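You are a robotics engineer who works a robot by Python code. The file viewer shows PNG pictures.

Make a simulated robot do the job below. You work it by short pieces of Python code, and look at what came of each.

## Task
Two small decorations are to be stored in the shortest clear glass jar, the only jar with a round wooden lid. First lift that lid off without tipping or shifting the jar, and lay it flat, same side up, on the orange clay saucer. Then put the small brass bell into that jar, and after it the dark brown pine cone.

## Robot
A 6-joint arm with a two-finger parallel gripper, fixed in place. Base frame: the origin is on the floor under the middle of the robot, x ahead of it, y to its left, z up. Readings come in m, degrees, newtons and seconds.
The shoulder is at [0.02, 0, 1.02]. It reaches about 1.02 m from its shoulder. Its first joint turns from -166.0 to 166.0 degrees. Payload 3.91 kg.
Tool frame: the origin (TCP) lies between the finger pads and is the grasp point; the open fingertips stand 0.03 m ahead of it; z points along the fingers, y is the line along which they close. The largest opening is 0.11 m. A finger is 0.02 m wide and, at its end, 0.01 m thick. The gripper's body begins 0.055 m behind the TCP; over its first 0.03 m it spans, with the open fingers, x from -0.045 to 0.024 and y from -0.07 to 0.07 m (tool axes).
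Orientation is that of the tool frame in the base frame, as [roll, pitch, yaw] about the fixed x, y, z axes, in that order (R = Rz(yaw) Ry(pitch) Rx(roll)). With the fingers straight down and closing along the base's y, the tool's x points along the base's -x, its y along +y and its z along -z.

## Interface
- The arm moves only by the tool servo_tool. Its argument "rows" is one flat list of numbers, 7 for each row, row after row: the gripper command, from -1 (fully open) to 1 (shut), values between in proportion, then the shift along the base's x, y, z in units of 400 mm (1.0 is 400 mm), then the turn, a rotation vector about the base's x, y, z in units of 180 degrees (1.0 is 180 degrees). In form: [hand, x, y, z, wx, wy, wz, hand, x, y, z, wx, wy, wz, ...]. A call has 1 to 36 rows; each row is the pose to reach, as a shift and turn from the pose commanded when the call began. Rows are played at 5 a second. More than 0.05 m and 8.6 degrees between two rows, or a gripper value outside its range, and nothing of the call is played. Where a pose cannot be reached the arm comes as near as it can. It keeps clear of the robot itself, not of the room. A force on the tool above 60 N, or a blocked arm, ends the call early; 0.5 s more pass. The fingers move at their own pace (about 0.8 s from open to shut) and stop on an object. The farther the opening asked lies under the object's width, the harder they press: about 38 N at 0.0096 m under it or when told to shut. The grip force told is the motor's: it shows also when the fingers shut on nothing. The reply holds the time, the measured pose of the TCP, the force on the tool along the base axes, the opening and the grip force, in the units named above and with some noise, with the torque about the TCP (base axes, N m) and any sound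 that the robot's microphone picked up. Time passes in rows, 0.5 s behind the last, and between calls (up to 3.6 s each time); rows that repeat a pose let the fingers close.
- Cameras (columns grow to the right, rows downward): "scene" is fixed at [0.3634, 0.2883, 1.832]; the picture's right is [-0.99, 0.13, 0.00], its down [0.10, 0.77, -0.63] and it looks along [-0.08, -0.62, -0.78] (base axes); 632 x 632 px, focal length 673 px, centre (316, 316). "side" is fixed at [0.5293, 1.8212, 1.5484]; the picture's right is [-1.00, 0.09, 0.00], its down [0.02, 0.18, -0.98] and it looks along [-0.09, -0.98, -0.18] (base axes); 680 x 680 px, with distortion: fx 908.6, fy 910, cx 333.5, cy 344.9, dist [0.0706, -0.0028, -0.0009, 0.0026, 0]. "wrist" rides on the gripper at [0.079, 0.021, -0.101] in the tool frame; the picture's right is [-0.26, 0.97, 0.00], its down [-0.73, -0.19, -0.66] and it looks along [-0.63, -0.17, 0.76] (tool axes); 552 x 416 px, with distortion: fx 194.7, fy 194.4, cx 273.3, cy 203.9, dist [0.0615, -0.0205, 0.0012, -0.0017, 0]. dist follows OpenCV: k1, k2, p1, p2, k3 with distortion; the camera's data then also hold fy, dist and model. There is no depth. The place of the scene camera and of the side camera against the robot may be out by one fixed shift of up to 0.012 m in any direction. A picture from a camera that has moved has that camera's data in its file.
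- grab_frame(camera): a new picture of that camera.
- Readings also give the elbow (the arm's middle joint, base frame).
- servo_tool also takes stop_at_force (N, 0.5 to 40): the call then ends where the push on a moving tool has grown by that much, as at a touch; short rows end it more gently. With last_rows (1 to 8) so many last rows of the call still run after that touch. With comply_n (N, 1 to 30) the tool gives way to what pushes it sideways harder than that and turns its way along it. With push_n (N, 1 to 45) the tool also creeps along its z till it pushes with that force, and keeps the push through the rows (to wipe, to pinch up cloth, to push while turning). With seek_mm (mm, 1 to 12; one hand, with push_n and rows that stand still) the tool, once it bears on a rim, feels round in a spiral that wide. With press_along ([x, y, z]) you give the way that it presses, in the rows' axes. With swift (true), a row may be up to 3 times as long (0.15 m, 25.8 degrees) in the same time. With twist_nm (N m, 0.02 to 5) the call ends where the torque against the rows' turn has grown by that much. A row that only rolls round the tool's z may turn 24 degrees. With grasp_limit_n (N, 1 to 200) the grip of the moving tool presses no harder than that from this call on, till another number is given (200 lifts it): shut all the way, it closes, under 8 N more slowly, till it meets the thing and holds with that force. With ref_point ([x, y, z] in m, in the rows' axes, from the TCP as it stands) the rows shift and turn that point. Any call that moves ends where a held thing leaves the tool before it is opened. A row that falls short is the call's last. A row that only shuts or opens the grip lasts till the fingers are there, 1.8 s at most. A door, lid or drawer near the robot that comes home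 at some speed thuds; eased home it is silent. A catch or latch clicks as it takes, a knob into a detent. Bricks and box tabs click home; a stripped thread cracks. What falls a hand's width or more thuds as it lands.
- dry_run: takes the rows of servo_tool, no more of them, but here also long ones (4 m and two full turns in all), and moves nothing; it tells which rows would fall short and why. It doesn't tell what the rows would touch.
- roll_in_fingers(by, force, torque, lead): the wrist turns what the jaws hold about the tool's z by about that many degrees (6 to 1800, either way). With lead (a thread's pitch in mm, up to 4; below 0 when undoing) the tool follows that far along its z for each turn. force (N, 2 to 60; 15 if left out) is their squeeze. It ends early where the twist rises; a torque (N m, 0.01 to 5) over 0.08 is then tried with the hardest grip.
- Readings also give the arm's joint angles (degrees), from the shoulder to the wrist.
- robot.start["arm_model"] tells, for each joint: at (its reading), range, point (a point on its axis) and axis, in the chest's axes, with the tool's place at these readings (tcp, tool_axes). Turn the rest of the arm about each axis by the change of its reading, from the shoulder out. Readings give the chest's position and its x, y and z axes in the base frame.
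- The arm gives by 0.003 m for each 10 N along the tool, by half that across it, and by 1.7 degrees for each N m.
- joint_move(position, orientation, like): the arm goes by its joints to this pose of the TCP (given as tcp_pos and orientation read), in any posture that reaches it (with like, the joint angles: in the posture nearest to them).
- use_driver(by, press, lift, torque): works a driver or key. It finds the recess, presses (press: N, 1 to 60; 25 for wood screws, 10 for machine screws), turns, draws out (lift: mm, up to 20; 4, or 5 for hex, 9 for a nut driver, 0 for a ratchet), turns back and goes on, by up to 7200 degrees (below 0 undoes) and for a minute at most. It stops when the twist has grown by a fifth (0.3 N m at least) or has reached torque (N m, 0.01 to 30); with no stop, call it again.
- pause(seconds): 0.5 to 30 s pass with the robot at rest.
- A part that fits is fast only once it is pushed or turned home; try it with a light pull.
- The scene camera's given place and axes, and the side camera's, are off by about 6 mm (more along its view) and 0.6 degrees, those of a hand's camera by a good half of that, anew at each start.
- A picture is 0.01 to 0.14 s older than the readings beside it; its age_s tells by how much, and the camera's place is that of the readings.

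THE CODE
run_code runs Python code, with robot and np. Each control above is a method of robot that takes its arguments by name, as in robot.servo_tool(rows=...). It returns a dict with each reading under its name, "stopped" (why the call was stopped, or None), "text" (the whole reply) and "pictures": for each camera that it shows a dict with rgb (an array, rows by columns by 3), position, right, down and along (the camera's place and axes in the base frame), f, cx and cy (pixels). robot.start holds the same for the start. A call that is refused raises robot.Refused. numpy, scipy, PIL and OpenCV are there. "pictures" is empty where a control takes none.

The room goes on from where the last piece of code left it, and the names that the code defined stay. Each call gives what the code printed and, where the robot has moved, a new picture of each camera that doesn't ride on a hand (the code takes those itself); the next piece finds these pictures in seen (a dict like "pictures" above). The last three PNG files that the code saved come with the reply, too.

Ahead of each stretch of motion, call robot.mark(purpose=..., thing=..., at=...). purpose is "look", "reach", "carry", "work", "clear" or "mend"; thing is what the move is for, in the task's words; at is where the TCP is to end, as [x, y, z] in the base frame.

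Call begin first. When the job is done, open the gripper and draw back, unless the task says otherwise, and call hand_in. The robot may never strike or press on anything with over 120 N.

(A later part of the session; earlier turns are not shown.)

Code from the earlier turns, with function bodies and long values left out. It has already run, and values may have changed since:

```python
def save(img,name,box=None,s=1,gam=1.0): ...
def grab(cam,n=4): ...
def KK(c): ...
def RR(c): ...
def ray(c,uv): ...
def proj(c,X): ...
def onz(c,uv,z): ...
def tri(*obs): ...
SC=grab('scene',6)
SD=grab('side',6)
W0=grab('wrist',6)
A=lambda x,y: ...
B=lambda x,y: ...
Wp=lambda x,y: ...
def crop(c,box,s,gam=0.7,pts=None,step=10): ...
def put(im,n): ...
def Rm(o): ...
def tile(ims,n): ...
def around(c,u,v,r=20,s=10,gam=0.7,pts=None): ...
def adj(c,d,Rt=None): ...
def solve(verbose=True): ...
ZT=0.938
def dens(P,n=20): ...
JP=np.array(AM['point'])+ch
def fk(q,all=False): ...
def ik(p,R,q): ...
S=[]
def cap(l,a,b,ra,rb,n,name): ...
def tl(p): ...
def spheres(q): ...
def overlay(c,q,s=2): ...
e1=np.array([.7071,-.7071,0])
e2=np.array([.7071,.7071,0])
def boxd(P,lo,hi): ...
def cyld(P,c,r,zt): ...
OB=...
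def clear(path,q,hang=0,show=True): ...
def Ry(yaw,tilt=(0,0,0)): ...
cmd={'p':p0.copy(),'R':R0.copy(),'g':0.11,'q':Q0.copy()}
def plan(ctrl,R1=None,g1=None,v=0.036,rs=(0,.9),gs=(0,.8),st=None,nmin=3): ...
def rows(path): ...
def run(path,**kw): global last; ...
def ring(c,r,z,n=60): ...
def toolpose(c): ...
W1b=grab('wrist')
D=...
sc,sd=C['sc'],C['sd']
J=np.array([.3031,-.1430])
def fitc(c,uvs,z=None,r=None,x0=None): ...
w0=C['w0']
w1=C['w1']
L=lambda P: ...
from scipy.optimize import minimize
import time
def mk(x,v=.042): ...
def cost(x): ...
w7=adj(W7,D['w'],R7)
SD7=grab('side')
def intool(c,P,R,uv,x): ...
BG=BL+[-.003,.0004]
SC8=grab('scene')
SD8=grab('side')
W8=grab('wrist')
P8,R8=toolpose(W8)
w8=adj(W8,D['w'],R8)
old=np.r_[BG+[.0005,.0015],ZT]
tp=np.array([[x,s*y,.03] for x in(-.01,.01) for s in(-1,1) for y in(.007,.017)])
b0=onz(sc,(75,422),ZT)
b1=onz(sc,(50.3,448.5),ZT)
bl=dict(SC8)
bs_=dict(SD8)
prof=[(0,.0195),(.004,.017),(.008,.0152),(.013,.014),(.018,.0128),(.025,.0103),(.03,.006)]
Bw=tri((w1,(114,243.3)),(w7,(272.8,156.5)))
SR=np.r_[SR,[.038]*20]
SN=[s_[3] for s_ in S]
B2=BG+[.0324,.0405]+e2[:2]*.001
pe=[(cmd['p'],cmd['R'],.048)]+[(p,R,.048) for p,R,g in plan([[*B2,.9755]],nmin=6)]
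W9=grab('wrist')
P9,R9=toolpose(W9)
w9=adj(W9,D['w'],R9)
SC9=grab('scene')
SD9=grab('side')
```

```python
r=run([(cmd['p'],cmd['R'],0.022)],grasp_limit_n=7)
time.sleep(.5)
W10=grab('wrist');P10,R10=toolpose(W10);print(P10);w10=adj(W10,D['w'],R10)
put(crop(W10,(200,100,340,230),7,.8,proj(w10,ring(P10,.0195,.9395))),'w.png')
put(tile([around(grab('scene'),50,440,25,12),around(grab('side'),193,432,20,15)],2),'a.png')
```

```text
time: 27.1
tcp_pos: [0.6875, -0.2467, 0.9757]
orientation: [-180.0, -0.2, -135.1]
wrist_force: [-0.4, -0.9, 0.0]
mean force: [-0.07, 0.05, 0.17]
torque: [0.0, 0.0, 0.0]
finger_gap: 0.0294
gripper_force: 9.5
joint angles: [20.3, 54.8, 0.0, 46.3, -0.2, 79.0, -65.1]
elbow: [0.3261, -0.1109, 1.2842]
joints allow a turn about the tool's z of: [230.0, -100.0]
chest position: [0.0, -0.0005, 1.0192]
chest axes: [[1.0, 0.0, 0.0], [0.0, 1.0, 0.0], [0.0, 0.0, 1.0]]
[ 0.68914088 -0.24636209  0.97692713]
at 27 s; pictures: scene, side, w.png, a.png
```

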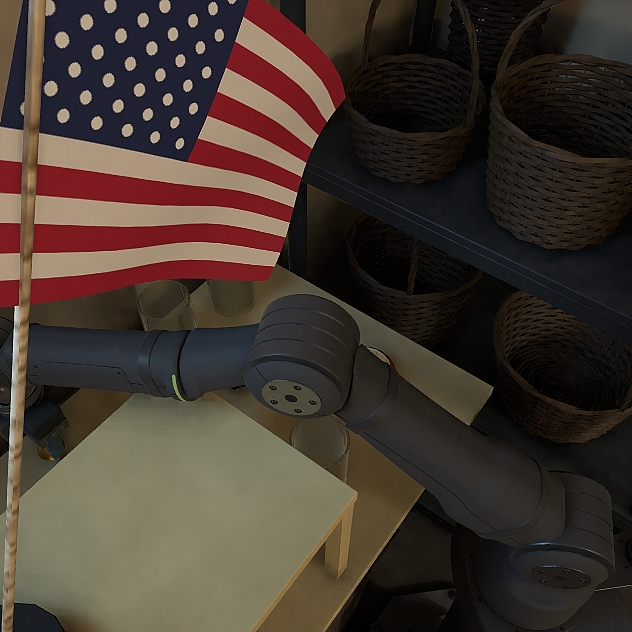

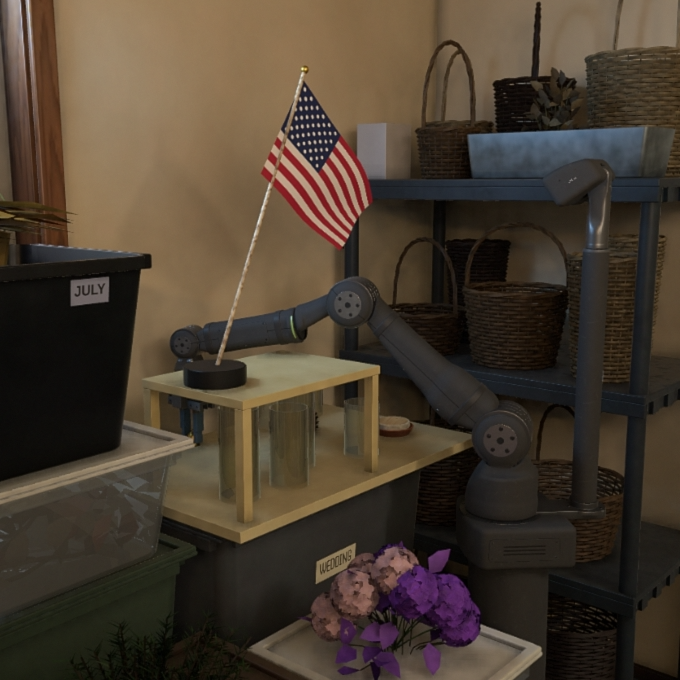

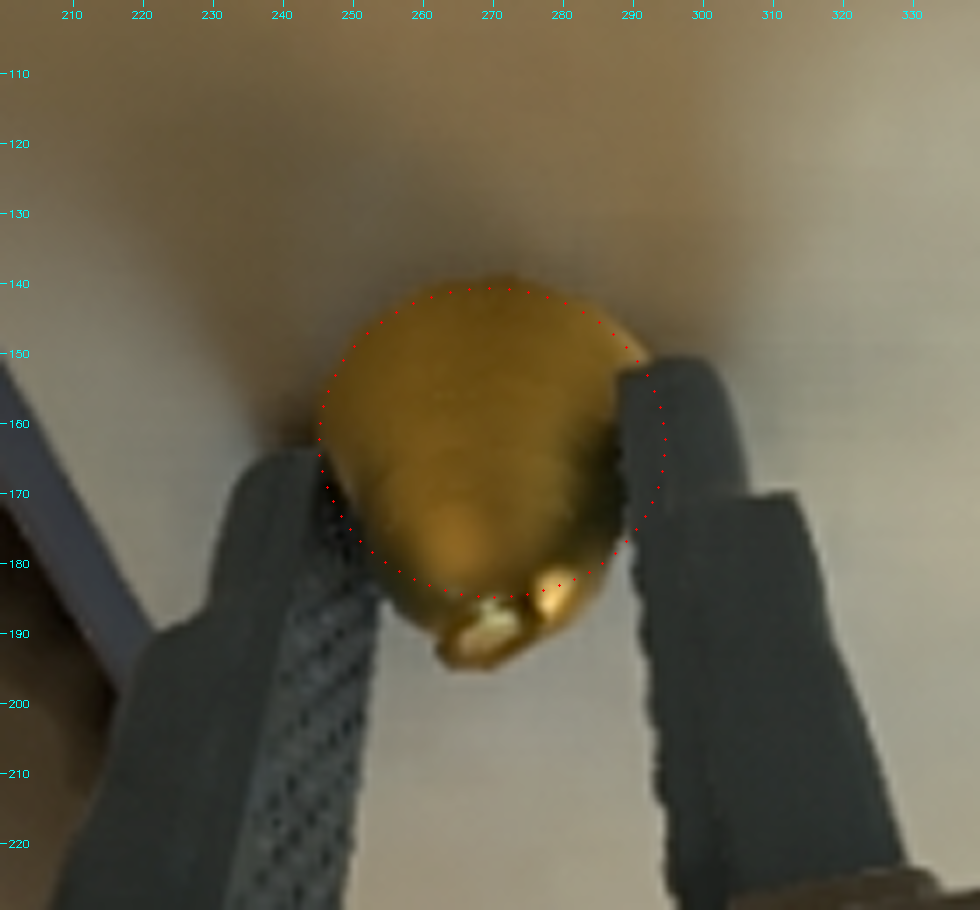

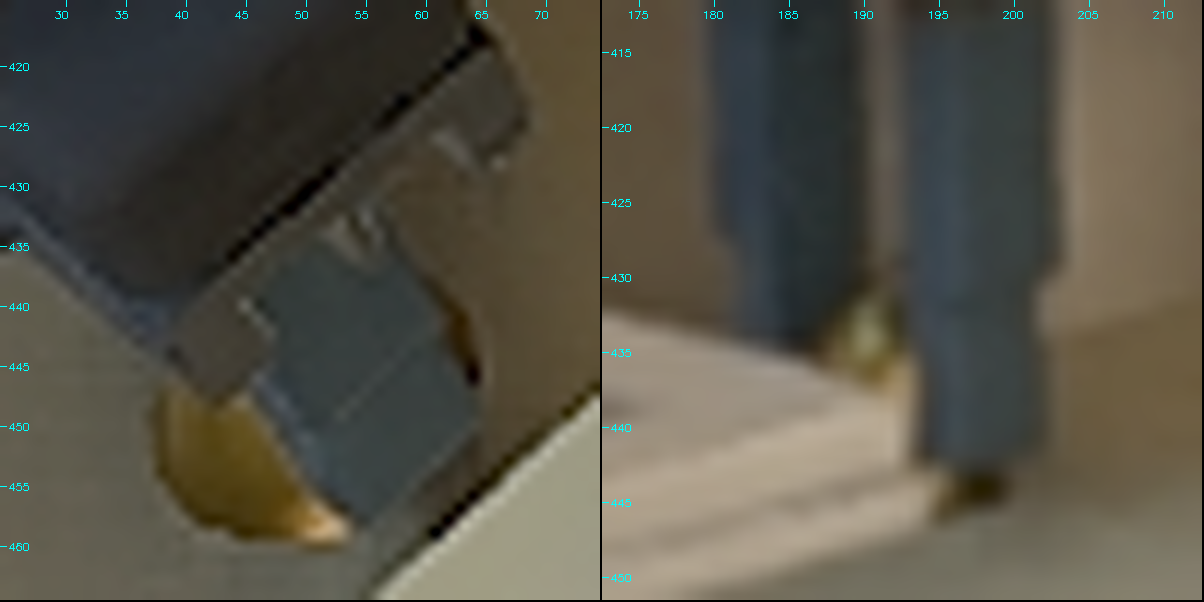

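```python
robot.mark(purpose='carry',thing='small brass bell',at=[.303,-.143,1.02])
r=run(plan([[*B2,.99],[*B2-e2[:2]*.006,1.0]],nmin=4))
time.sleep(.5)
W11=grab('wrist')
put(tile([crop(W10,(220,120,320,215),7,.8),crop(W11,(220,120,320,215),7,.8)],2),'w.png')
def mk2(x,v=.034): return plan([[x[5],x[6],x[7]],[x[2],x[3],x[4]],[.39,x[0],x[1]],[*J,1.122]],v=v)
def cost(x):
    b,_=clear(mk2(x),cmd['q'],hang=.043,show=False);d=np.array([b[k][0] for k in('flag','stand','jarA','cone')]+[b['wall'][0]+.008]);return np.log(np.exp(-d*400).sum())/400
x=np.array([-.29,1.125,.526,-.31,1.117,.634,-.3,1.047])
s=minimize(cost,x,method='Nelder-Mead',options=dict(maxfev=200,initial_simplex=np.vstack([x,x+.012*np.eye(8)])));print(s.x.round(3))
pf=mk2(s.x);print(len(pf));clear(mk2(s.x,.015),cmd['q'],hang=.043);print(np.array([p for p,_,_ in pf]).round(3))
```

```text
time: 28.3
tcp_pos: [0.6849, -0.2515, 1.0005]
orientation: [-179.9, -0.1, -135.1]
wrist_force: [-0.5, 0.2, -1.2]
torque: [0.01, 0.01, 0.0]
finger_gap: 0.0294
gripper_force: 9.1
joint angles: [20.7, 53.3, 0.0, 45.2, -0.2, 81.5, -65.5]
elbow: [0.3171, -0.1141, 1.2947]
joints allow a turn about the tool's z of: [230.0, -100.0]
chest position: [0.0, -0.0005, 1.0192]
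chest axes: [[1.0, 0.0, 0.0], [0.0, 1.0, 0.0], [0.0, 0.0, 1.0]]
[-0.28   1.132  0.52  -0.309  1.104  0.635 -0.296  1.047]
23
{'flag': (0.031, 'fore', 22), 'stand': (0.025, 'body', 23), 'jarA': (0.034, 'finger', 24), 'jarB': (0.148, 'cam', 21), 'jar': (0.017, 'held', 47), 'cone': (0.079, 'held', 27), 'wall': (0.036, 'body', 0)} q [ 26.7  -5.4   0.  106.7   0.   78.8 -71.7]
[[ 0.683 -0.253  1.001]
 [ 0.679 -0.257  1.005]
 [ 0.671 -0.263  1.012]
 [ 0.661 -0.27   1.021]
 [ 0.648 -0.279  1.031]
 [ 0.631 -0.287  1.044]
 [ 0.61  -0.295  1.058]
 [ 0.585 -0.301  1.071]
 [ 0.558 -0.304  1.085]
 [ 0.528 -0.304  1.097]
 [ 0.496 -0.301  1.107]
 [ 0.464 -0.296  1.116]
 [ 0.433 -0.286  1.122]
 [ 0.406 -0.269  1.125]
 [ 0.383 -0.248  1.126]
 [ 0.364 -0.227  1.126]
 [ 0.348 -0.207  1.126]
 [ 0.334 -0.189  1.125]
 [ 0.323 -0.173  1.124]
 [ 0.314 -0.16   1.123]
 [ 0.308 -0.151  1.123]
 [ 0.304 -0.145  1.122]
 [ 0.303 -0.143  1.122]]
at 28 s; pictures: scene, side, w.png
```

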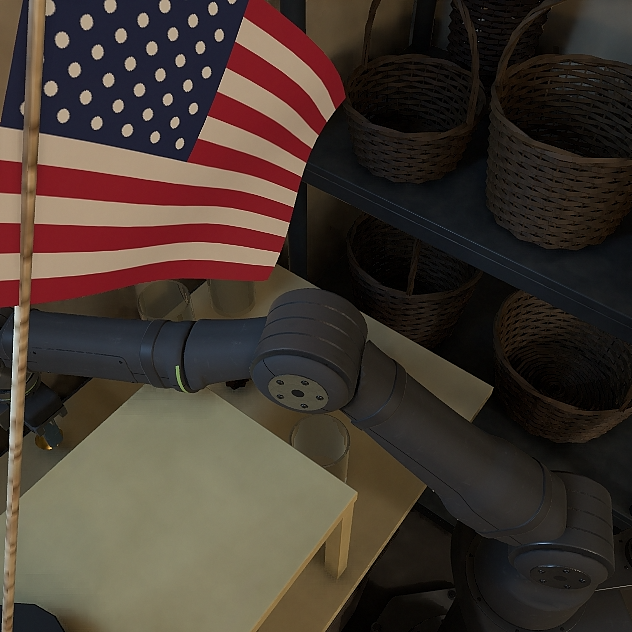

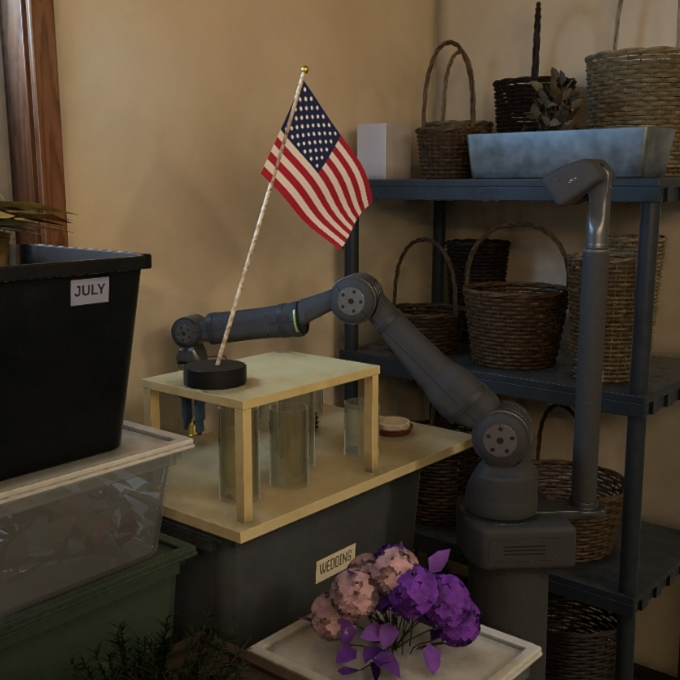

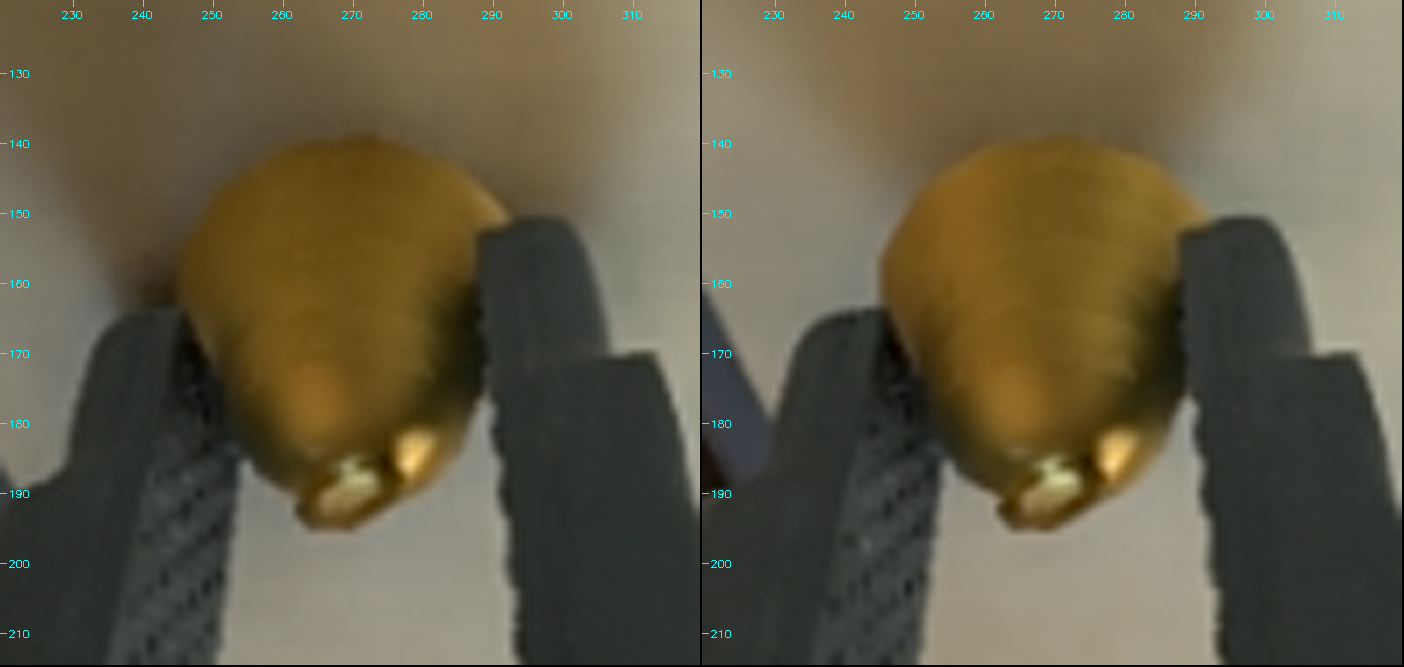

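```python
xx=s.x.copy();xx[3]-=.004
pf=mk2(xx);clear(mk2(xx,.015),cmd['q'],hang=.043)
dr=robot.dry_run(rows=rows(pf))['text'];print(dr);assert 'every row' in dr
r=run(pf)
time.sleep(.5)
W12=grab('wrist');P12,R12=toolpose(W12);print(P12);w12=adj(W12,D['w'],R12)
put(crop(W12,(200,65,340,215),7,1.0,proj(w12,np.vstack([ring(P12,.0365,1.06),ring(P12,.04,1.06)]))),'w.png')
SC12=grab('scene');SD12=grab('side')
put(tile([around(SC12,320,435,40,7),around(SD12,362,410,40,7)],2),'a.png')
```

```text
{'flag': (0.032, 'fore', 22), 'stand': (0.025, 'fore', 0), 'jarA': (0.031, 'finger', 24), 'jarB': (0.146, 'cam', 21), 'jar': (0.017, 'held', 47), 'cone': (0.079, 'held', 27), 'wall': (0.036, 'body', 0)} q [ 26.7  -5.4   0.  106.7   0.   78.8 -71.7]
every row is in reach
time: 33.4
tcp_pos: [0.303, -0.1427, 1.1223]
orientation: [-179.9, -0.2, -135.1]
wrist_force: [-0.5, -0.4, 0.4]
torque: [0.02, 0.01, 0.0]
finger_gap: 0.0294
gripper_force: 9.4
joint angles: [26.5, -5.3, 0.0, 106.6, -0.3, 78.7, -71.4]
elbow: [-0.0435, 0.0304, 1.4335]
joints allow a turn about the tool's z of: [240.0, -100.0]
chest position: [0.0, -0.0005, 1.0192]
chest axes: [[1.0, 0.0, 0.0], [0.0, 1.0, 0.0], [0.0, 0.0, 1.0]]
[ 0.30516415 -0.13981489  1.1231405 ]
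at 33 s; pictures: scene, side, w.png, a.png
```

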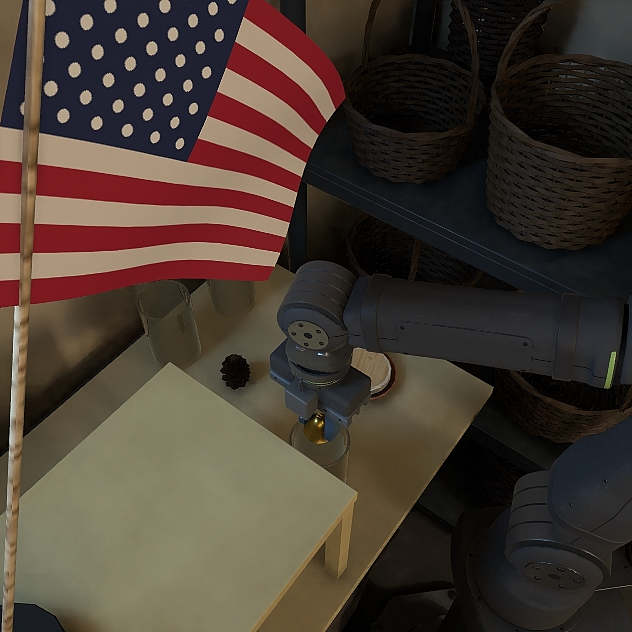

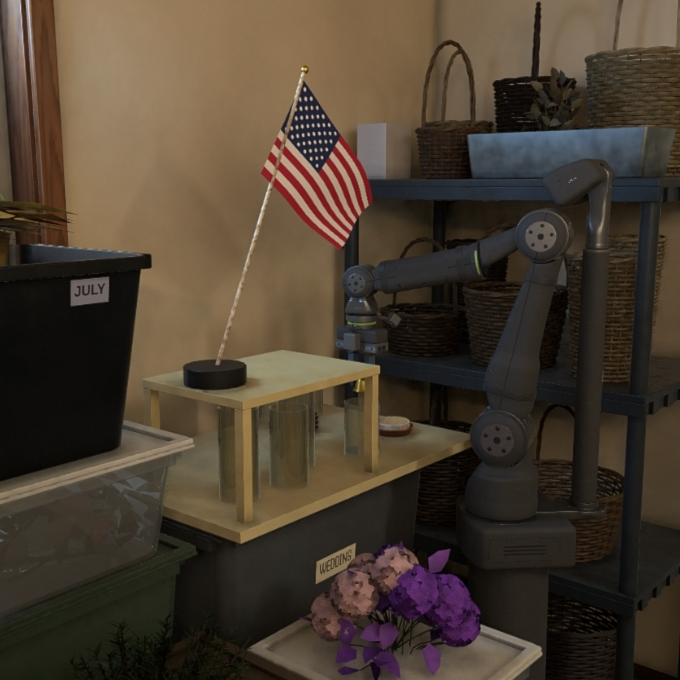

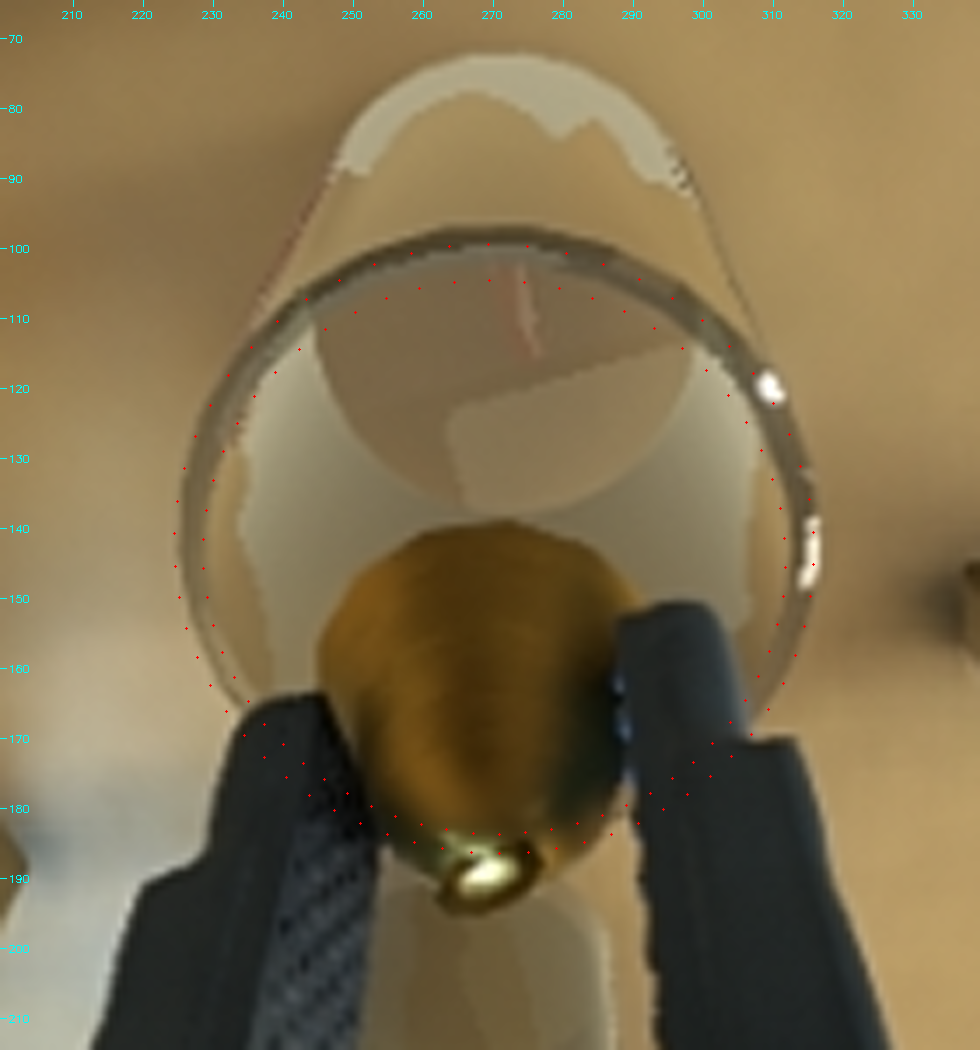

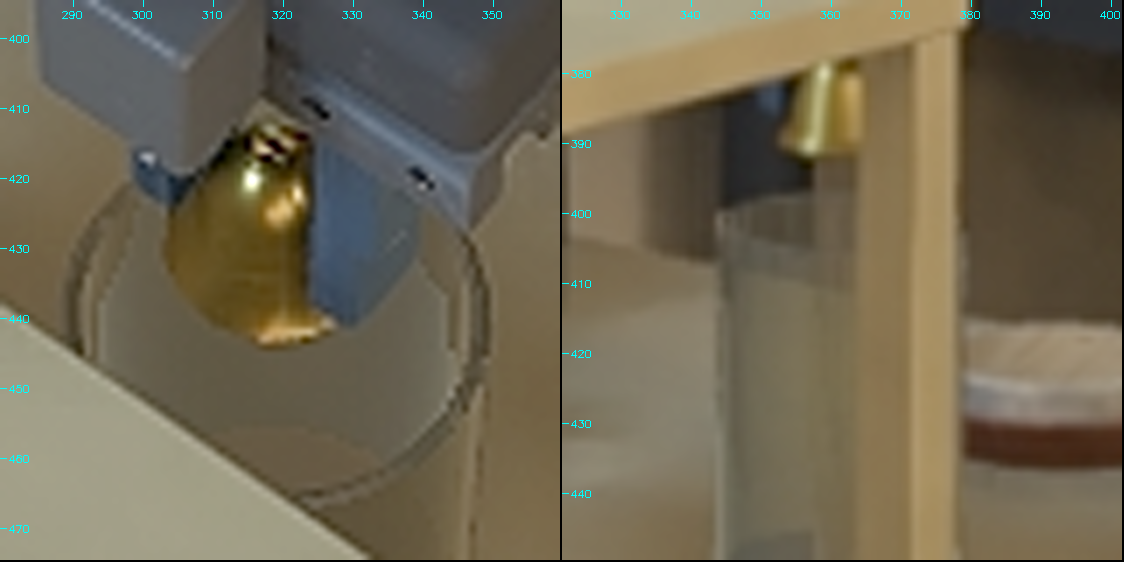

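```python
ju=[(225.2,140),(230,121),(244,105),(270,96.6),(295,104.6),(310,119),(316.8,140),(314,157),(229,159.5)]
ji=[(229,140),(244,109),(270,100.2),(293,108),(313,140),(310.5,156),(232,157)]
fo=fitc(w12,ju,z=1.06,x0=[.3,-.14,.04]);print(fo,fitc(w12,ji,z=1.06,x0=[.3,-.14,.04]))
off=fo[0][:2]-P12[:2]+[.0005,-.0003];print(off)
assert np.linalg.norm(off)<.004
J2=J+off
pg=plan([[*J2,1.09],[*J2,1.020]],v=.02);print(len(pg));clear(pg,cmd['q'])
r=run(pg+[pg[-1]])
time.sleep(.5)
W13=grab('wrist');P13,R13=toolpose(W13);print(P13)
put(crop(W13,(150,70,390,290),4.5,.8),'w.png')
put(tile([around(grab('scene'),320,435,50,6),around(grab('side'),362,415,50,6,.6)],2),'a.png')
```

```text
(array([ 0.3037, -0.14  ,  0.04  ]), np.float64(0.0004)) (array([ 0.3028, -0.1405,  0.0367]), np.float64(0.0006))
[-0.00096415 -0.00048511]
9
{'flag': (0.041, 'wrist', 0), 'stand': (0.024, 'box', 3), 'jarA': (0.202, 'body', 8), 'jarB': (0.256, 'body', 8), 'jar': (-0.011, 'finger', 3), 'cone': (0.141, 'body', 8), 'wall': (0.383, 'body', 1)} q [ 26.9   1.    0.  117.1   0.   61.9 -71.9]
time: 35.5
tcp_pos: [0.3015, -0.144, 1.021]
orientation: [-180.0, -0.2, -135.1]
wrist_force: [0.6, -0.4, -0.1]
torque: [0.03, 0.02, 0.02]
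finger_gap: 0.0294
gripper_force: 9.4
joint angles: [26.7, 1.0, 0.0, 117.1, -0.3, 62.0, -71.5]
elbow: [0.0013, 0.0083, 1.4417]
joints allow a turn about the tool's z of: [240.0, -100.0]
chest position: [0.0, -0.0005, 1.0192]
chest axes: [[1.0, 0.0, -0.0001], [0.0, 1.0, 0.0], [0.0001, 0.0, 1.0]]
[ 0.30188506 -0.14320461  1.02041399]
at 36 s; pictures: scene, side, w.png, a.png
```

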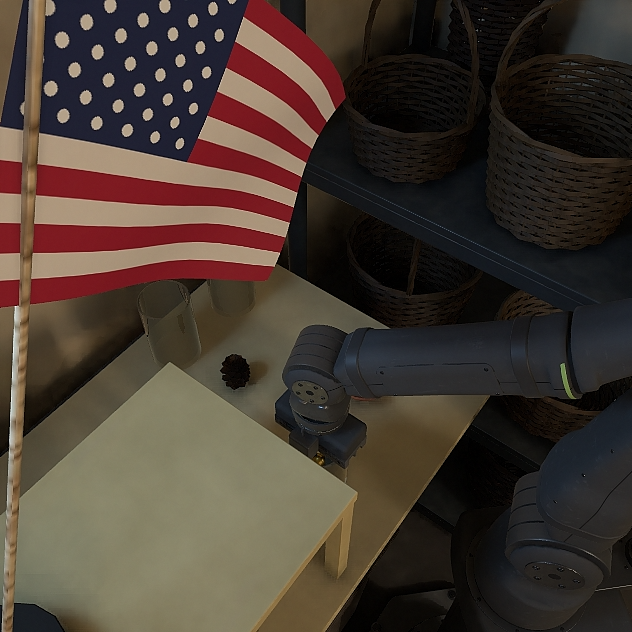

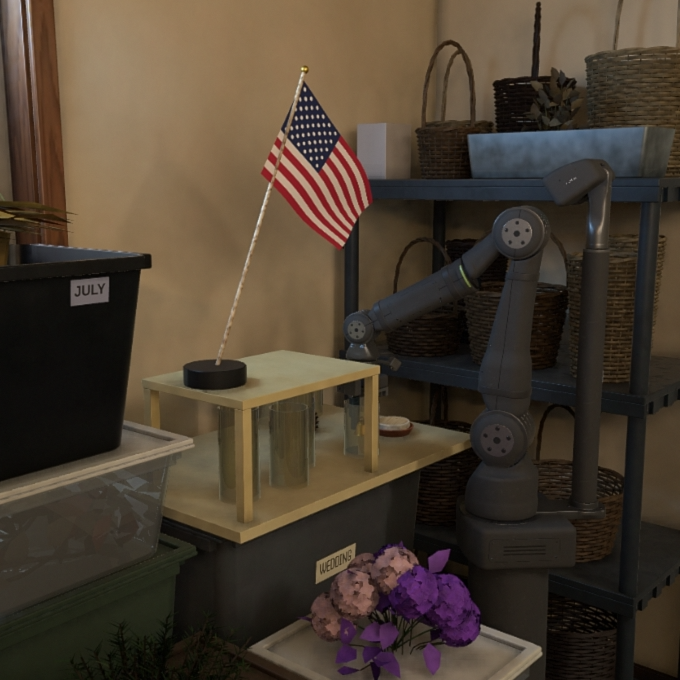

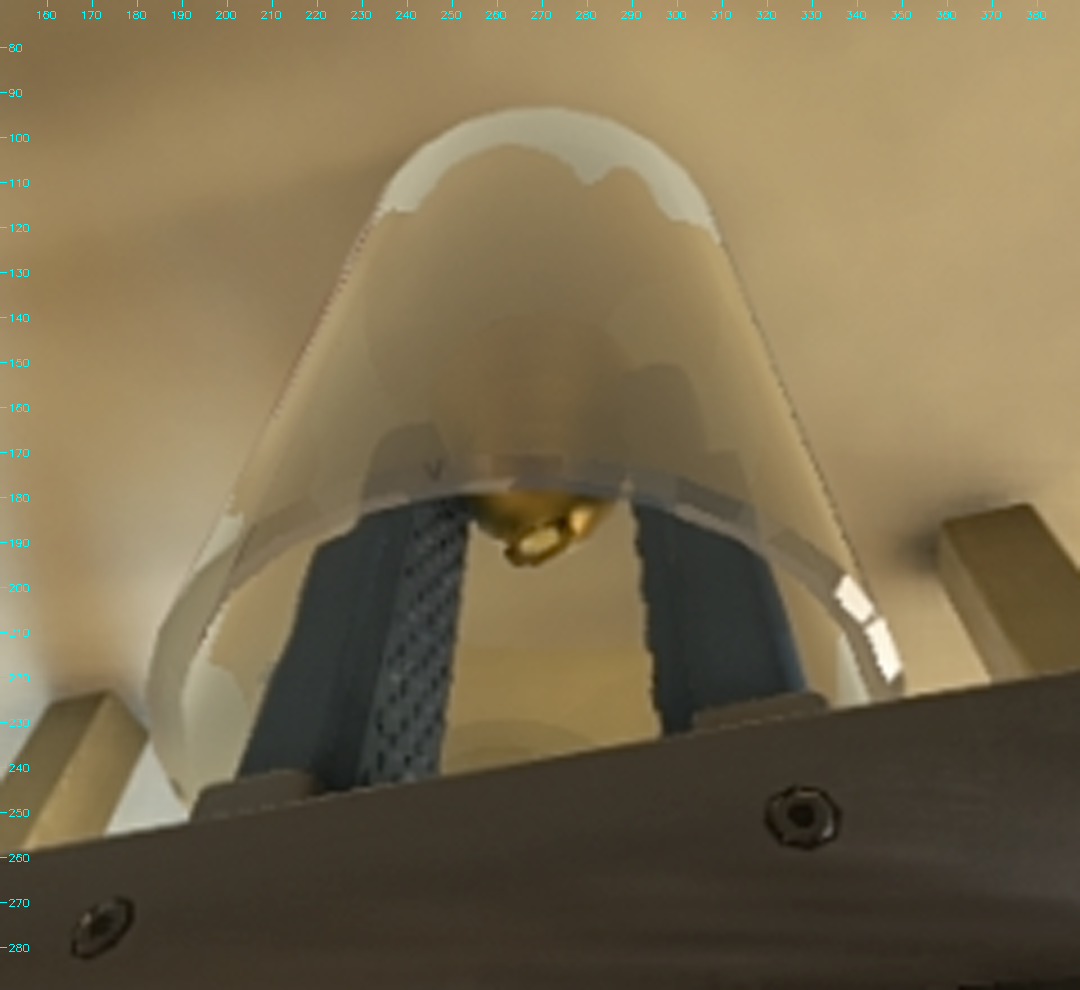

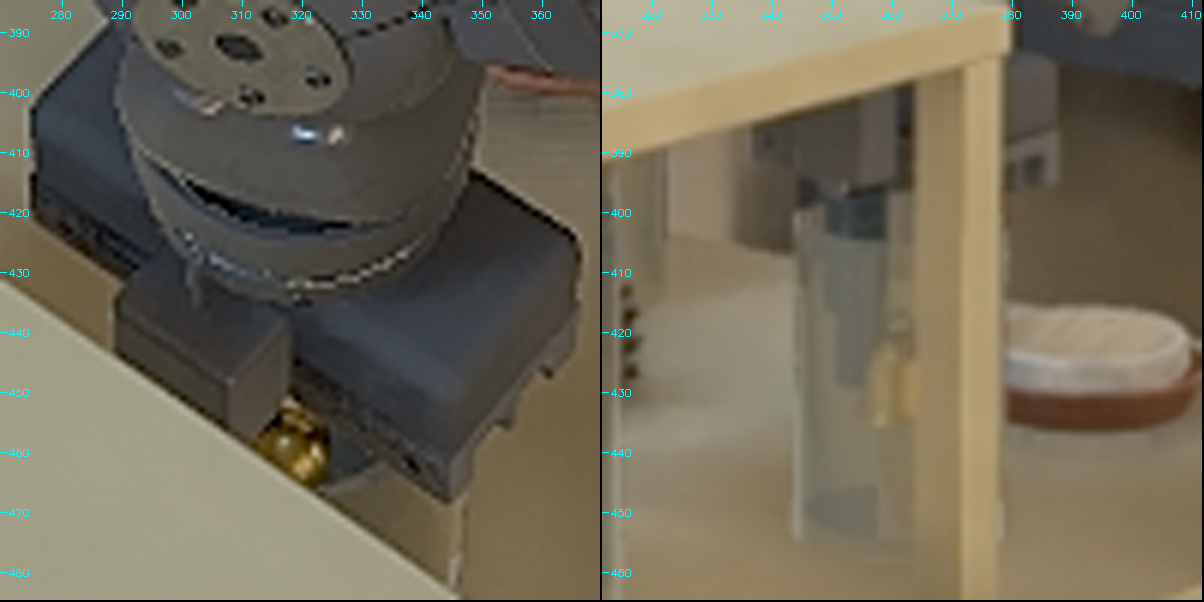

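```python
robot.mark(purpose='clear',thing='small brass bell',at=[.302,-.143,1.11])
r=run([(cmd['p'],cmd['R'],.0345)])
time.sleep(.5)
W14=grab('wrist');P14,R14=toolpose(W14);w14=adj(W14,D['w'],R14)
SC14=grab('scene');SD14=grab('side')
put(tile([crop(W14,(190,80,350,240),4,.8),around(SD14,362,425,40,8,.6)],2),'a.png')
CN=np.array([.408,-.331])
ax_=[[*CN,z] for z in np.arange(.94,1.001,.01)]
put(tile([around(W12,88,105,42,7,.5,proj(w12,ax_)),around(SC14,235,372,24,12,.5,proj(sc,ax_)),around(W0,300,188,16,18,.5,proj(w0,ax_)),around(SD14,312,420,20,14,.5,proj(sd,ax_))],2),'b.png')
put(crop(W14,(0,80,200,300),4,.5,proj(w14,ax_)),'w.png')
```

```text
time: 36.1
tcp_pos: [0.3016, -0.1441, 1.0211]
orientation: [-180.0, -0.2, -135.1]
wrist_force: [0.8, -0.6, 0.4]
mean force: [0.1, -0.04, 0.03]
torque: [0.03, 0.02, -0.03]
finger_gap: 0.0339
gripper_force: 0.1
joint angles: [26.7, 1.0, 0.0, 117.1, -0.3, 62.0, -71.5]
elbow: [0.0013, 0.0083, 1.4417]
joints allow a turn about the tool's z of: [240.0, -100.0]
chest position: [0.0, -0.0005, 1.0192]
chest axes: [[1.0, 0.0, 0.0], [0.0, 1.0, 0.0], [0.0, 0.0, 1.0]]
at 36 s; pictures: scene, side, a.png, b.png, w.png
```

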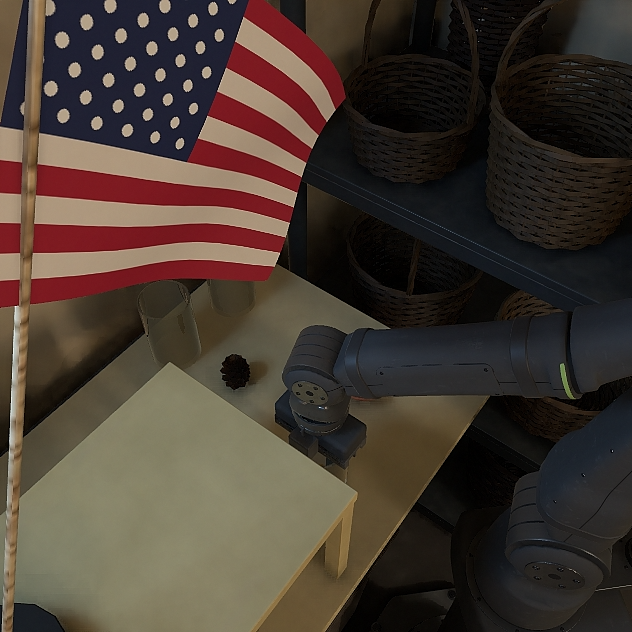

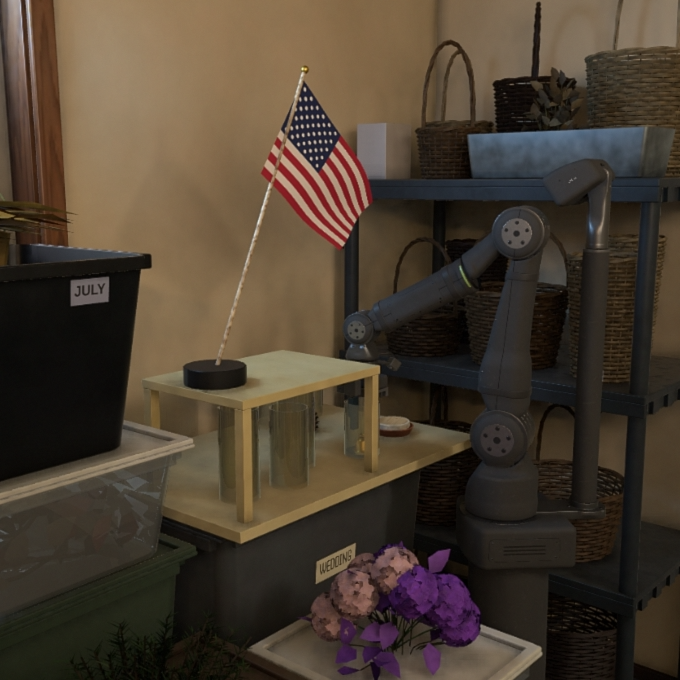

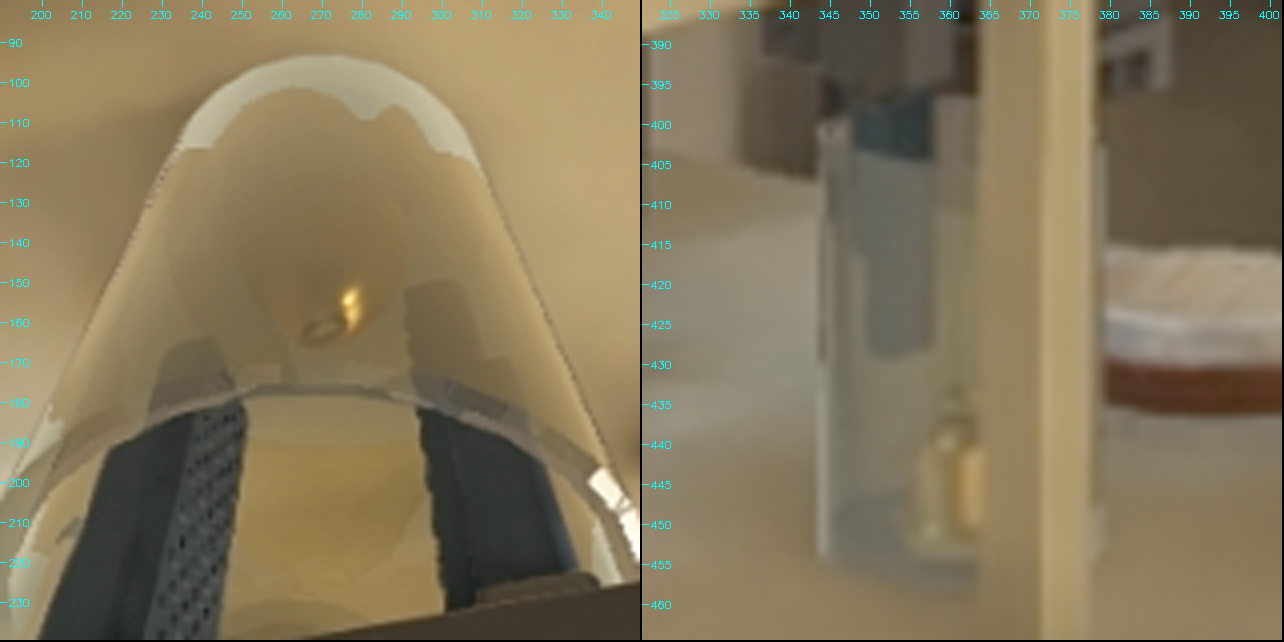

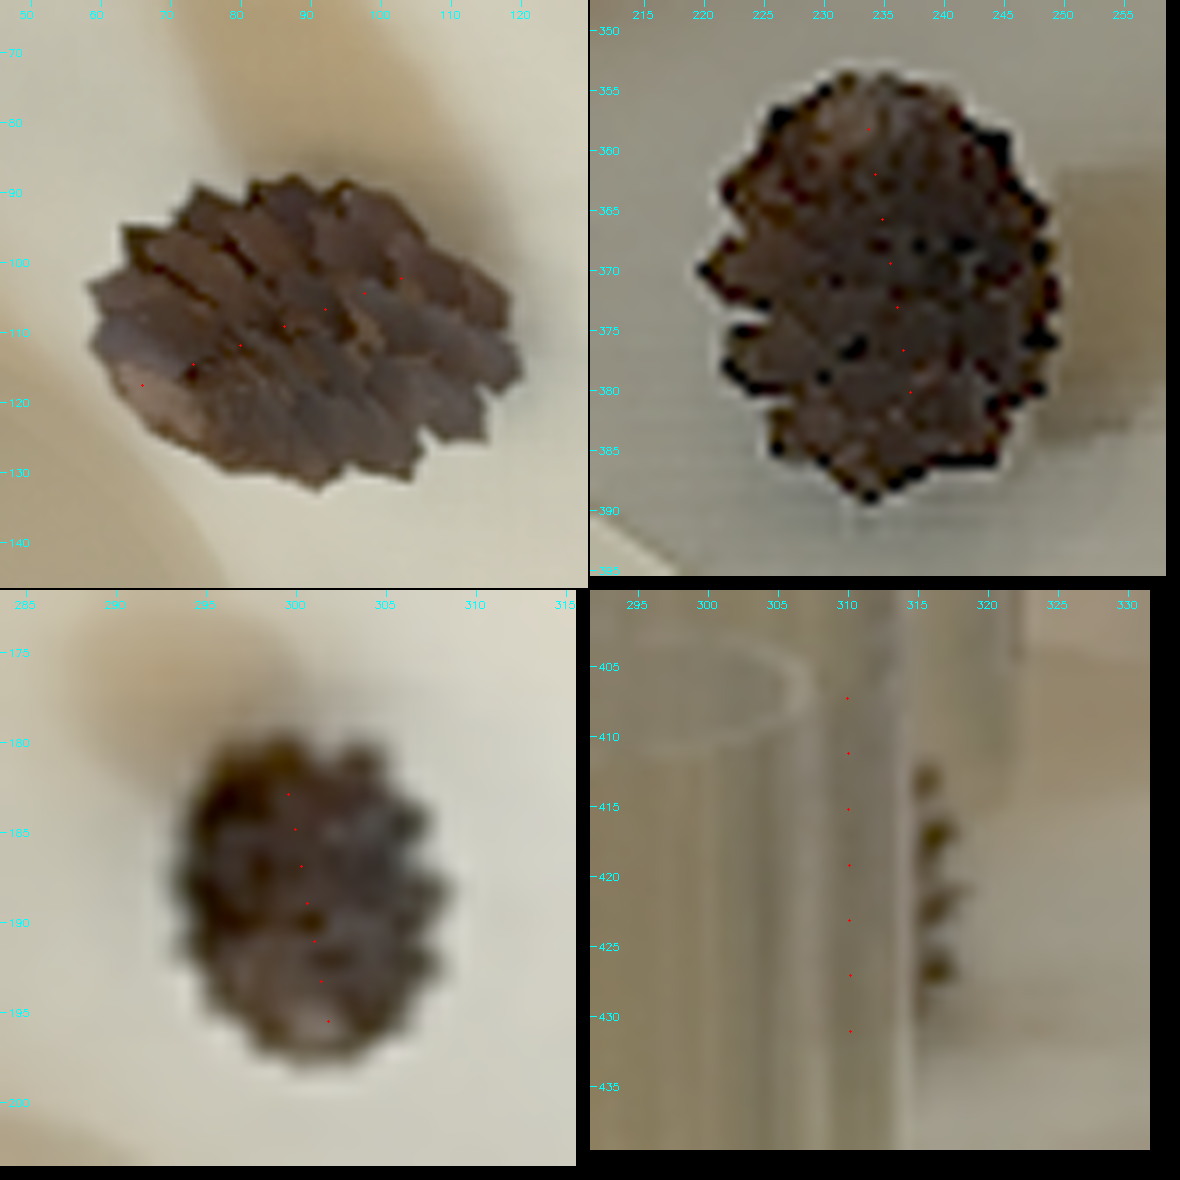

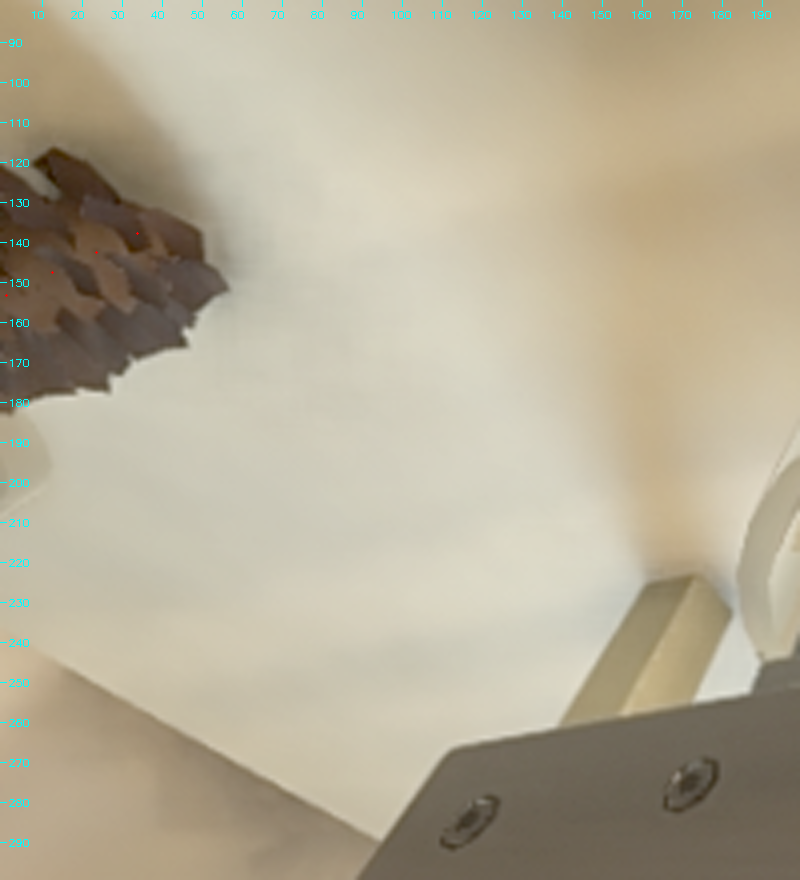

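```python
print('A base',fitc(sc,[(200.5,348),(198,358),(190,365.5),(153.5,359),(159,365),(150.5,349)],z=ZT,x0=[.5,-.4,.04]))
for z in(1.065,1.075,1.085):print('A top',z,fitc(sc,[(136.5,299),(190,297),(163,279.3),(162,318.2),(143,311.5),(183,285)],z=z,x0=[.5,-.4,.04]))
keep=[i for i,n in enumerate(SN) if n not in('box','body')]
S=[S[i] for i in keep];SR=SR[keep];n0=len(S)
for z in(-.063,-.08,-.10):
    for x in(-.016,.016):cap(6,tl([x,-.064,z]),tl([x,.064,z]),.01,.01,11,'body')
for z in(-.07,-.085,-.1):cap(6,tl([-.036,-.009,z]),tl([-.036,.009,z]),.011,.011,3,'box')
SR=np.r_[SR,[s_[2] for s_ in S[n0:]]];SN=[s_[3] for s_ in S]
for yaw in(200,190,180,170,160,145):print(yaw,end=' ');clear([(np.r_[CN,.988],Ry(yaw),.065)],cmd['q'])
```

```text
A base (array([ 0.5042, -0.4081,  0.0413]), np.float64(0.0015))
A top 1.065 (array([ 0.5036, -0.4098,  0.0389]), np.float64(0.0016))
A top 1.075 (array([ 0.5018, -0.4009,  0.0384]), np.float64(0.0016))
A top 1.085 (array([ 0.5   , -0.3919,  0.0379]), np.float64(0.0016))
200 {'flag': (0.095, 'fore', 0), 'stand': (0.079, 'body', 0), 'jarA': (0.004, 'body', 0), 'jarB': (0.052, 'body', 0), 'jar': (0.099, 'body', 0), 'cone': (-0.0, 'finger', 0), 'wall': (0.181, 'body', 0)} q [ 40.4  27.8   0.   89.8   0.   62.4 -60.4]
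190 {'flag': (0.095, 'fore', 0), 'stand': (0.071, 'body', 0), 'jarA': (0.013, 'body', 0), 'jarB': (0.051, 'body', 0), 'jar': (0.099, 'body', 0), 'cone': (-0.0, 'finger', 0), 'wall': (0.184, 'body', 0)} q [ 40.4  27.8   0.   89.8   0.   62.4 -50.4]
180 {'flag': (0.095, 'fore', 0), 'stand': (0.064, 'body', 0), 'jarA': (0.023, 'body', 0), 'jarB': (0.053, 'body', 0), 'jar': (0.102, 'body', 0), 'cone': (-0.0, 'finger', 0), 'wall': (0.189, 'body', 0)} q [ 40.4  27.8   0.   89.8   0.   62.4 -40.4]
170 {'flag': (0.095, 'fore', 0), 'stand': (0.06, 'body', 0), 'jarA': (0.025, 'box', 0), 'jarB': (0.052, 'body', 0), 'jar': (0.095, 'cam', 0), 'cone': (-0.0, 'finger', 0), 'wall': (0.196, 'body', 0)} q [ 40.4  27.8   0.   89.8   0.   62.4 -30.4]
160 {'flag': (0.095, 'fore', 0), 'stand': (0.06, 'body', 0), 'jarA': (0.024, 'box', 0), 'jarB': (0.051, 'body', 0), 'jar': (0.086, 'cam', 0), 'cone': (-0.0, 'finger', 0), 'wall': (0.204, 'body', 0)} q [ 40.4  27.8   0.   89.8   0.   62.4 -20.4]
145 {'flag': (0.095, 'fore', 0), 'stand': (0.061, 'body', 0), 'jarA': (0.025, 'box', 0), 'jarB': (0.057, 'body', 0), 'jar': (0.076, 'cam', 0), 'cone': (-0.0, 'finger', 0), 'wall': (0.208, 'box', 0)} q [40.4 27.8  0.  89.8  0.  62.4 -5.4]
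at 36 s; pictures: none, as the robot has not moved
```

```python
OB['jarA']=lambda P:cyld(P,np.array([.503,-.406]),.043,1.072)
CG=CN+[-.001,0]
ph=plan([[*J2,1.08],[*J2,1.125],[.34,-.27,1.12],[*CG,1.10],[*CG,1.045]],Ry(178),g1=.066,rs=(.38,.92),gs=(.38,.8),v=.034)
print(len(ph));clear(ph[8:],cmd['q']);clear(ph,cmd['q'])
for p,R,g in ph[:11]:print(round(np.linalg.norm(p[:2]-J2),4),p[2].round(3),round(g,3))
assert all(np.linalg.norm(p[:2]-J2)<.001 for p,R,g in ph[:11] if p[2]<1.10)
dr=robot.dry_run(rows=rows(ph))['text'];print(dr);assert 'every row' in dr
robot.mark(purpose='reach',thing='dark brown pine cone',at=[.407,-.331,.988])
r=run(ph)
time.sleep(.5)
W15=grab('wrist');P15,R15=toolpose(W15);print(P15);w15=adj(W15,D['w'],R15)
put(crop(W15,(190,80,350,240),6,.5,proj(w15,np.vstack([ring(P15,.0225,.96),[[*P15[:2],z] for z in np.arange(.94,1.001,.01)]]))),'w.png')
SC15=grab('scene');SD15=grab('side')
put(tile([around(SC15,230,350,50,6,.5),around(SD15,335,420,50,6,.6)],2),'a.png')
put(crop(W15,(0,0,552,300),2.5,.8,step=20),'b.png')
```

```text
19
{'flag': (0.059, 'wrist', 0), 'stand': (0.064, 'body', 10), 'jarA': (0.044, 'body', 10), 'jarB': (0.06, 'body', 10), 'jar': (0.03, 'finger', 0), 'cone': (0.014, 'finger', 10), 'wall': (0.191, 'body', 8)} q [ 40.5  24.    0.   86.    0.   70.  -38.5]
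{'flag': (0.043, 'wrist', 6), 'stand': (0.026, 'box', 3), 'jarA': (0.044, 'body', 18), 'jarB': (0.06, 'body', 18), 'jar': (-0.011, 'finger', 0), 'cone': (0.014, 'finger', 18), 'wall': (0.191, 'body', 16)} q [ 40.5  24.    0.   86.    0.   70.  -38.5]
0.0 1.022 0.034
0.0 1.03 0.034
0.0 1.041 0.034
0.0 1.057 0.034
0.0 1.077 0.034
0.0 1.1 0.034
0.015 1.118 0.034
0.0422 1.122 0.034
0.071 1.122 0.04
0.1001 1.121 0.047
0.1285 1.118 0.053
every row is in reach
time: 40.3
tcp_pos: [0.4075, -0.3295, 1.0653]
orientation: [179.6, 0.4, 177.8]
wrist_force: [-2.5, 7.6, 47.5]
torque: [0.49, -0.03, 0.04]
finger_gap: 0.0393
gripper_force: 0.1
joint angles: [40.7, 23.1, 0.0, 84.2, 0.6, 72.7, -38.8]
elbow: [0.1244, -0.0867, 1.4208]
joints allow a turn about the tool's z of: [210.0, -130.0]
chest position: [-0.0001, 0.0005, 1.0209]
chest axes: [[1.0, 0.0, 0.0007], [0.0, 1.0, -0.0008], [-0.0007, 0.0008, 1.0]]
[ 0.40781862 -0.33146431  1.06540371]
at 42 s; pictures: scene, side, w.png, a.png, b.png
```

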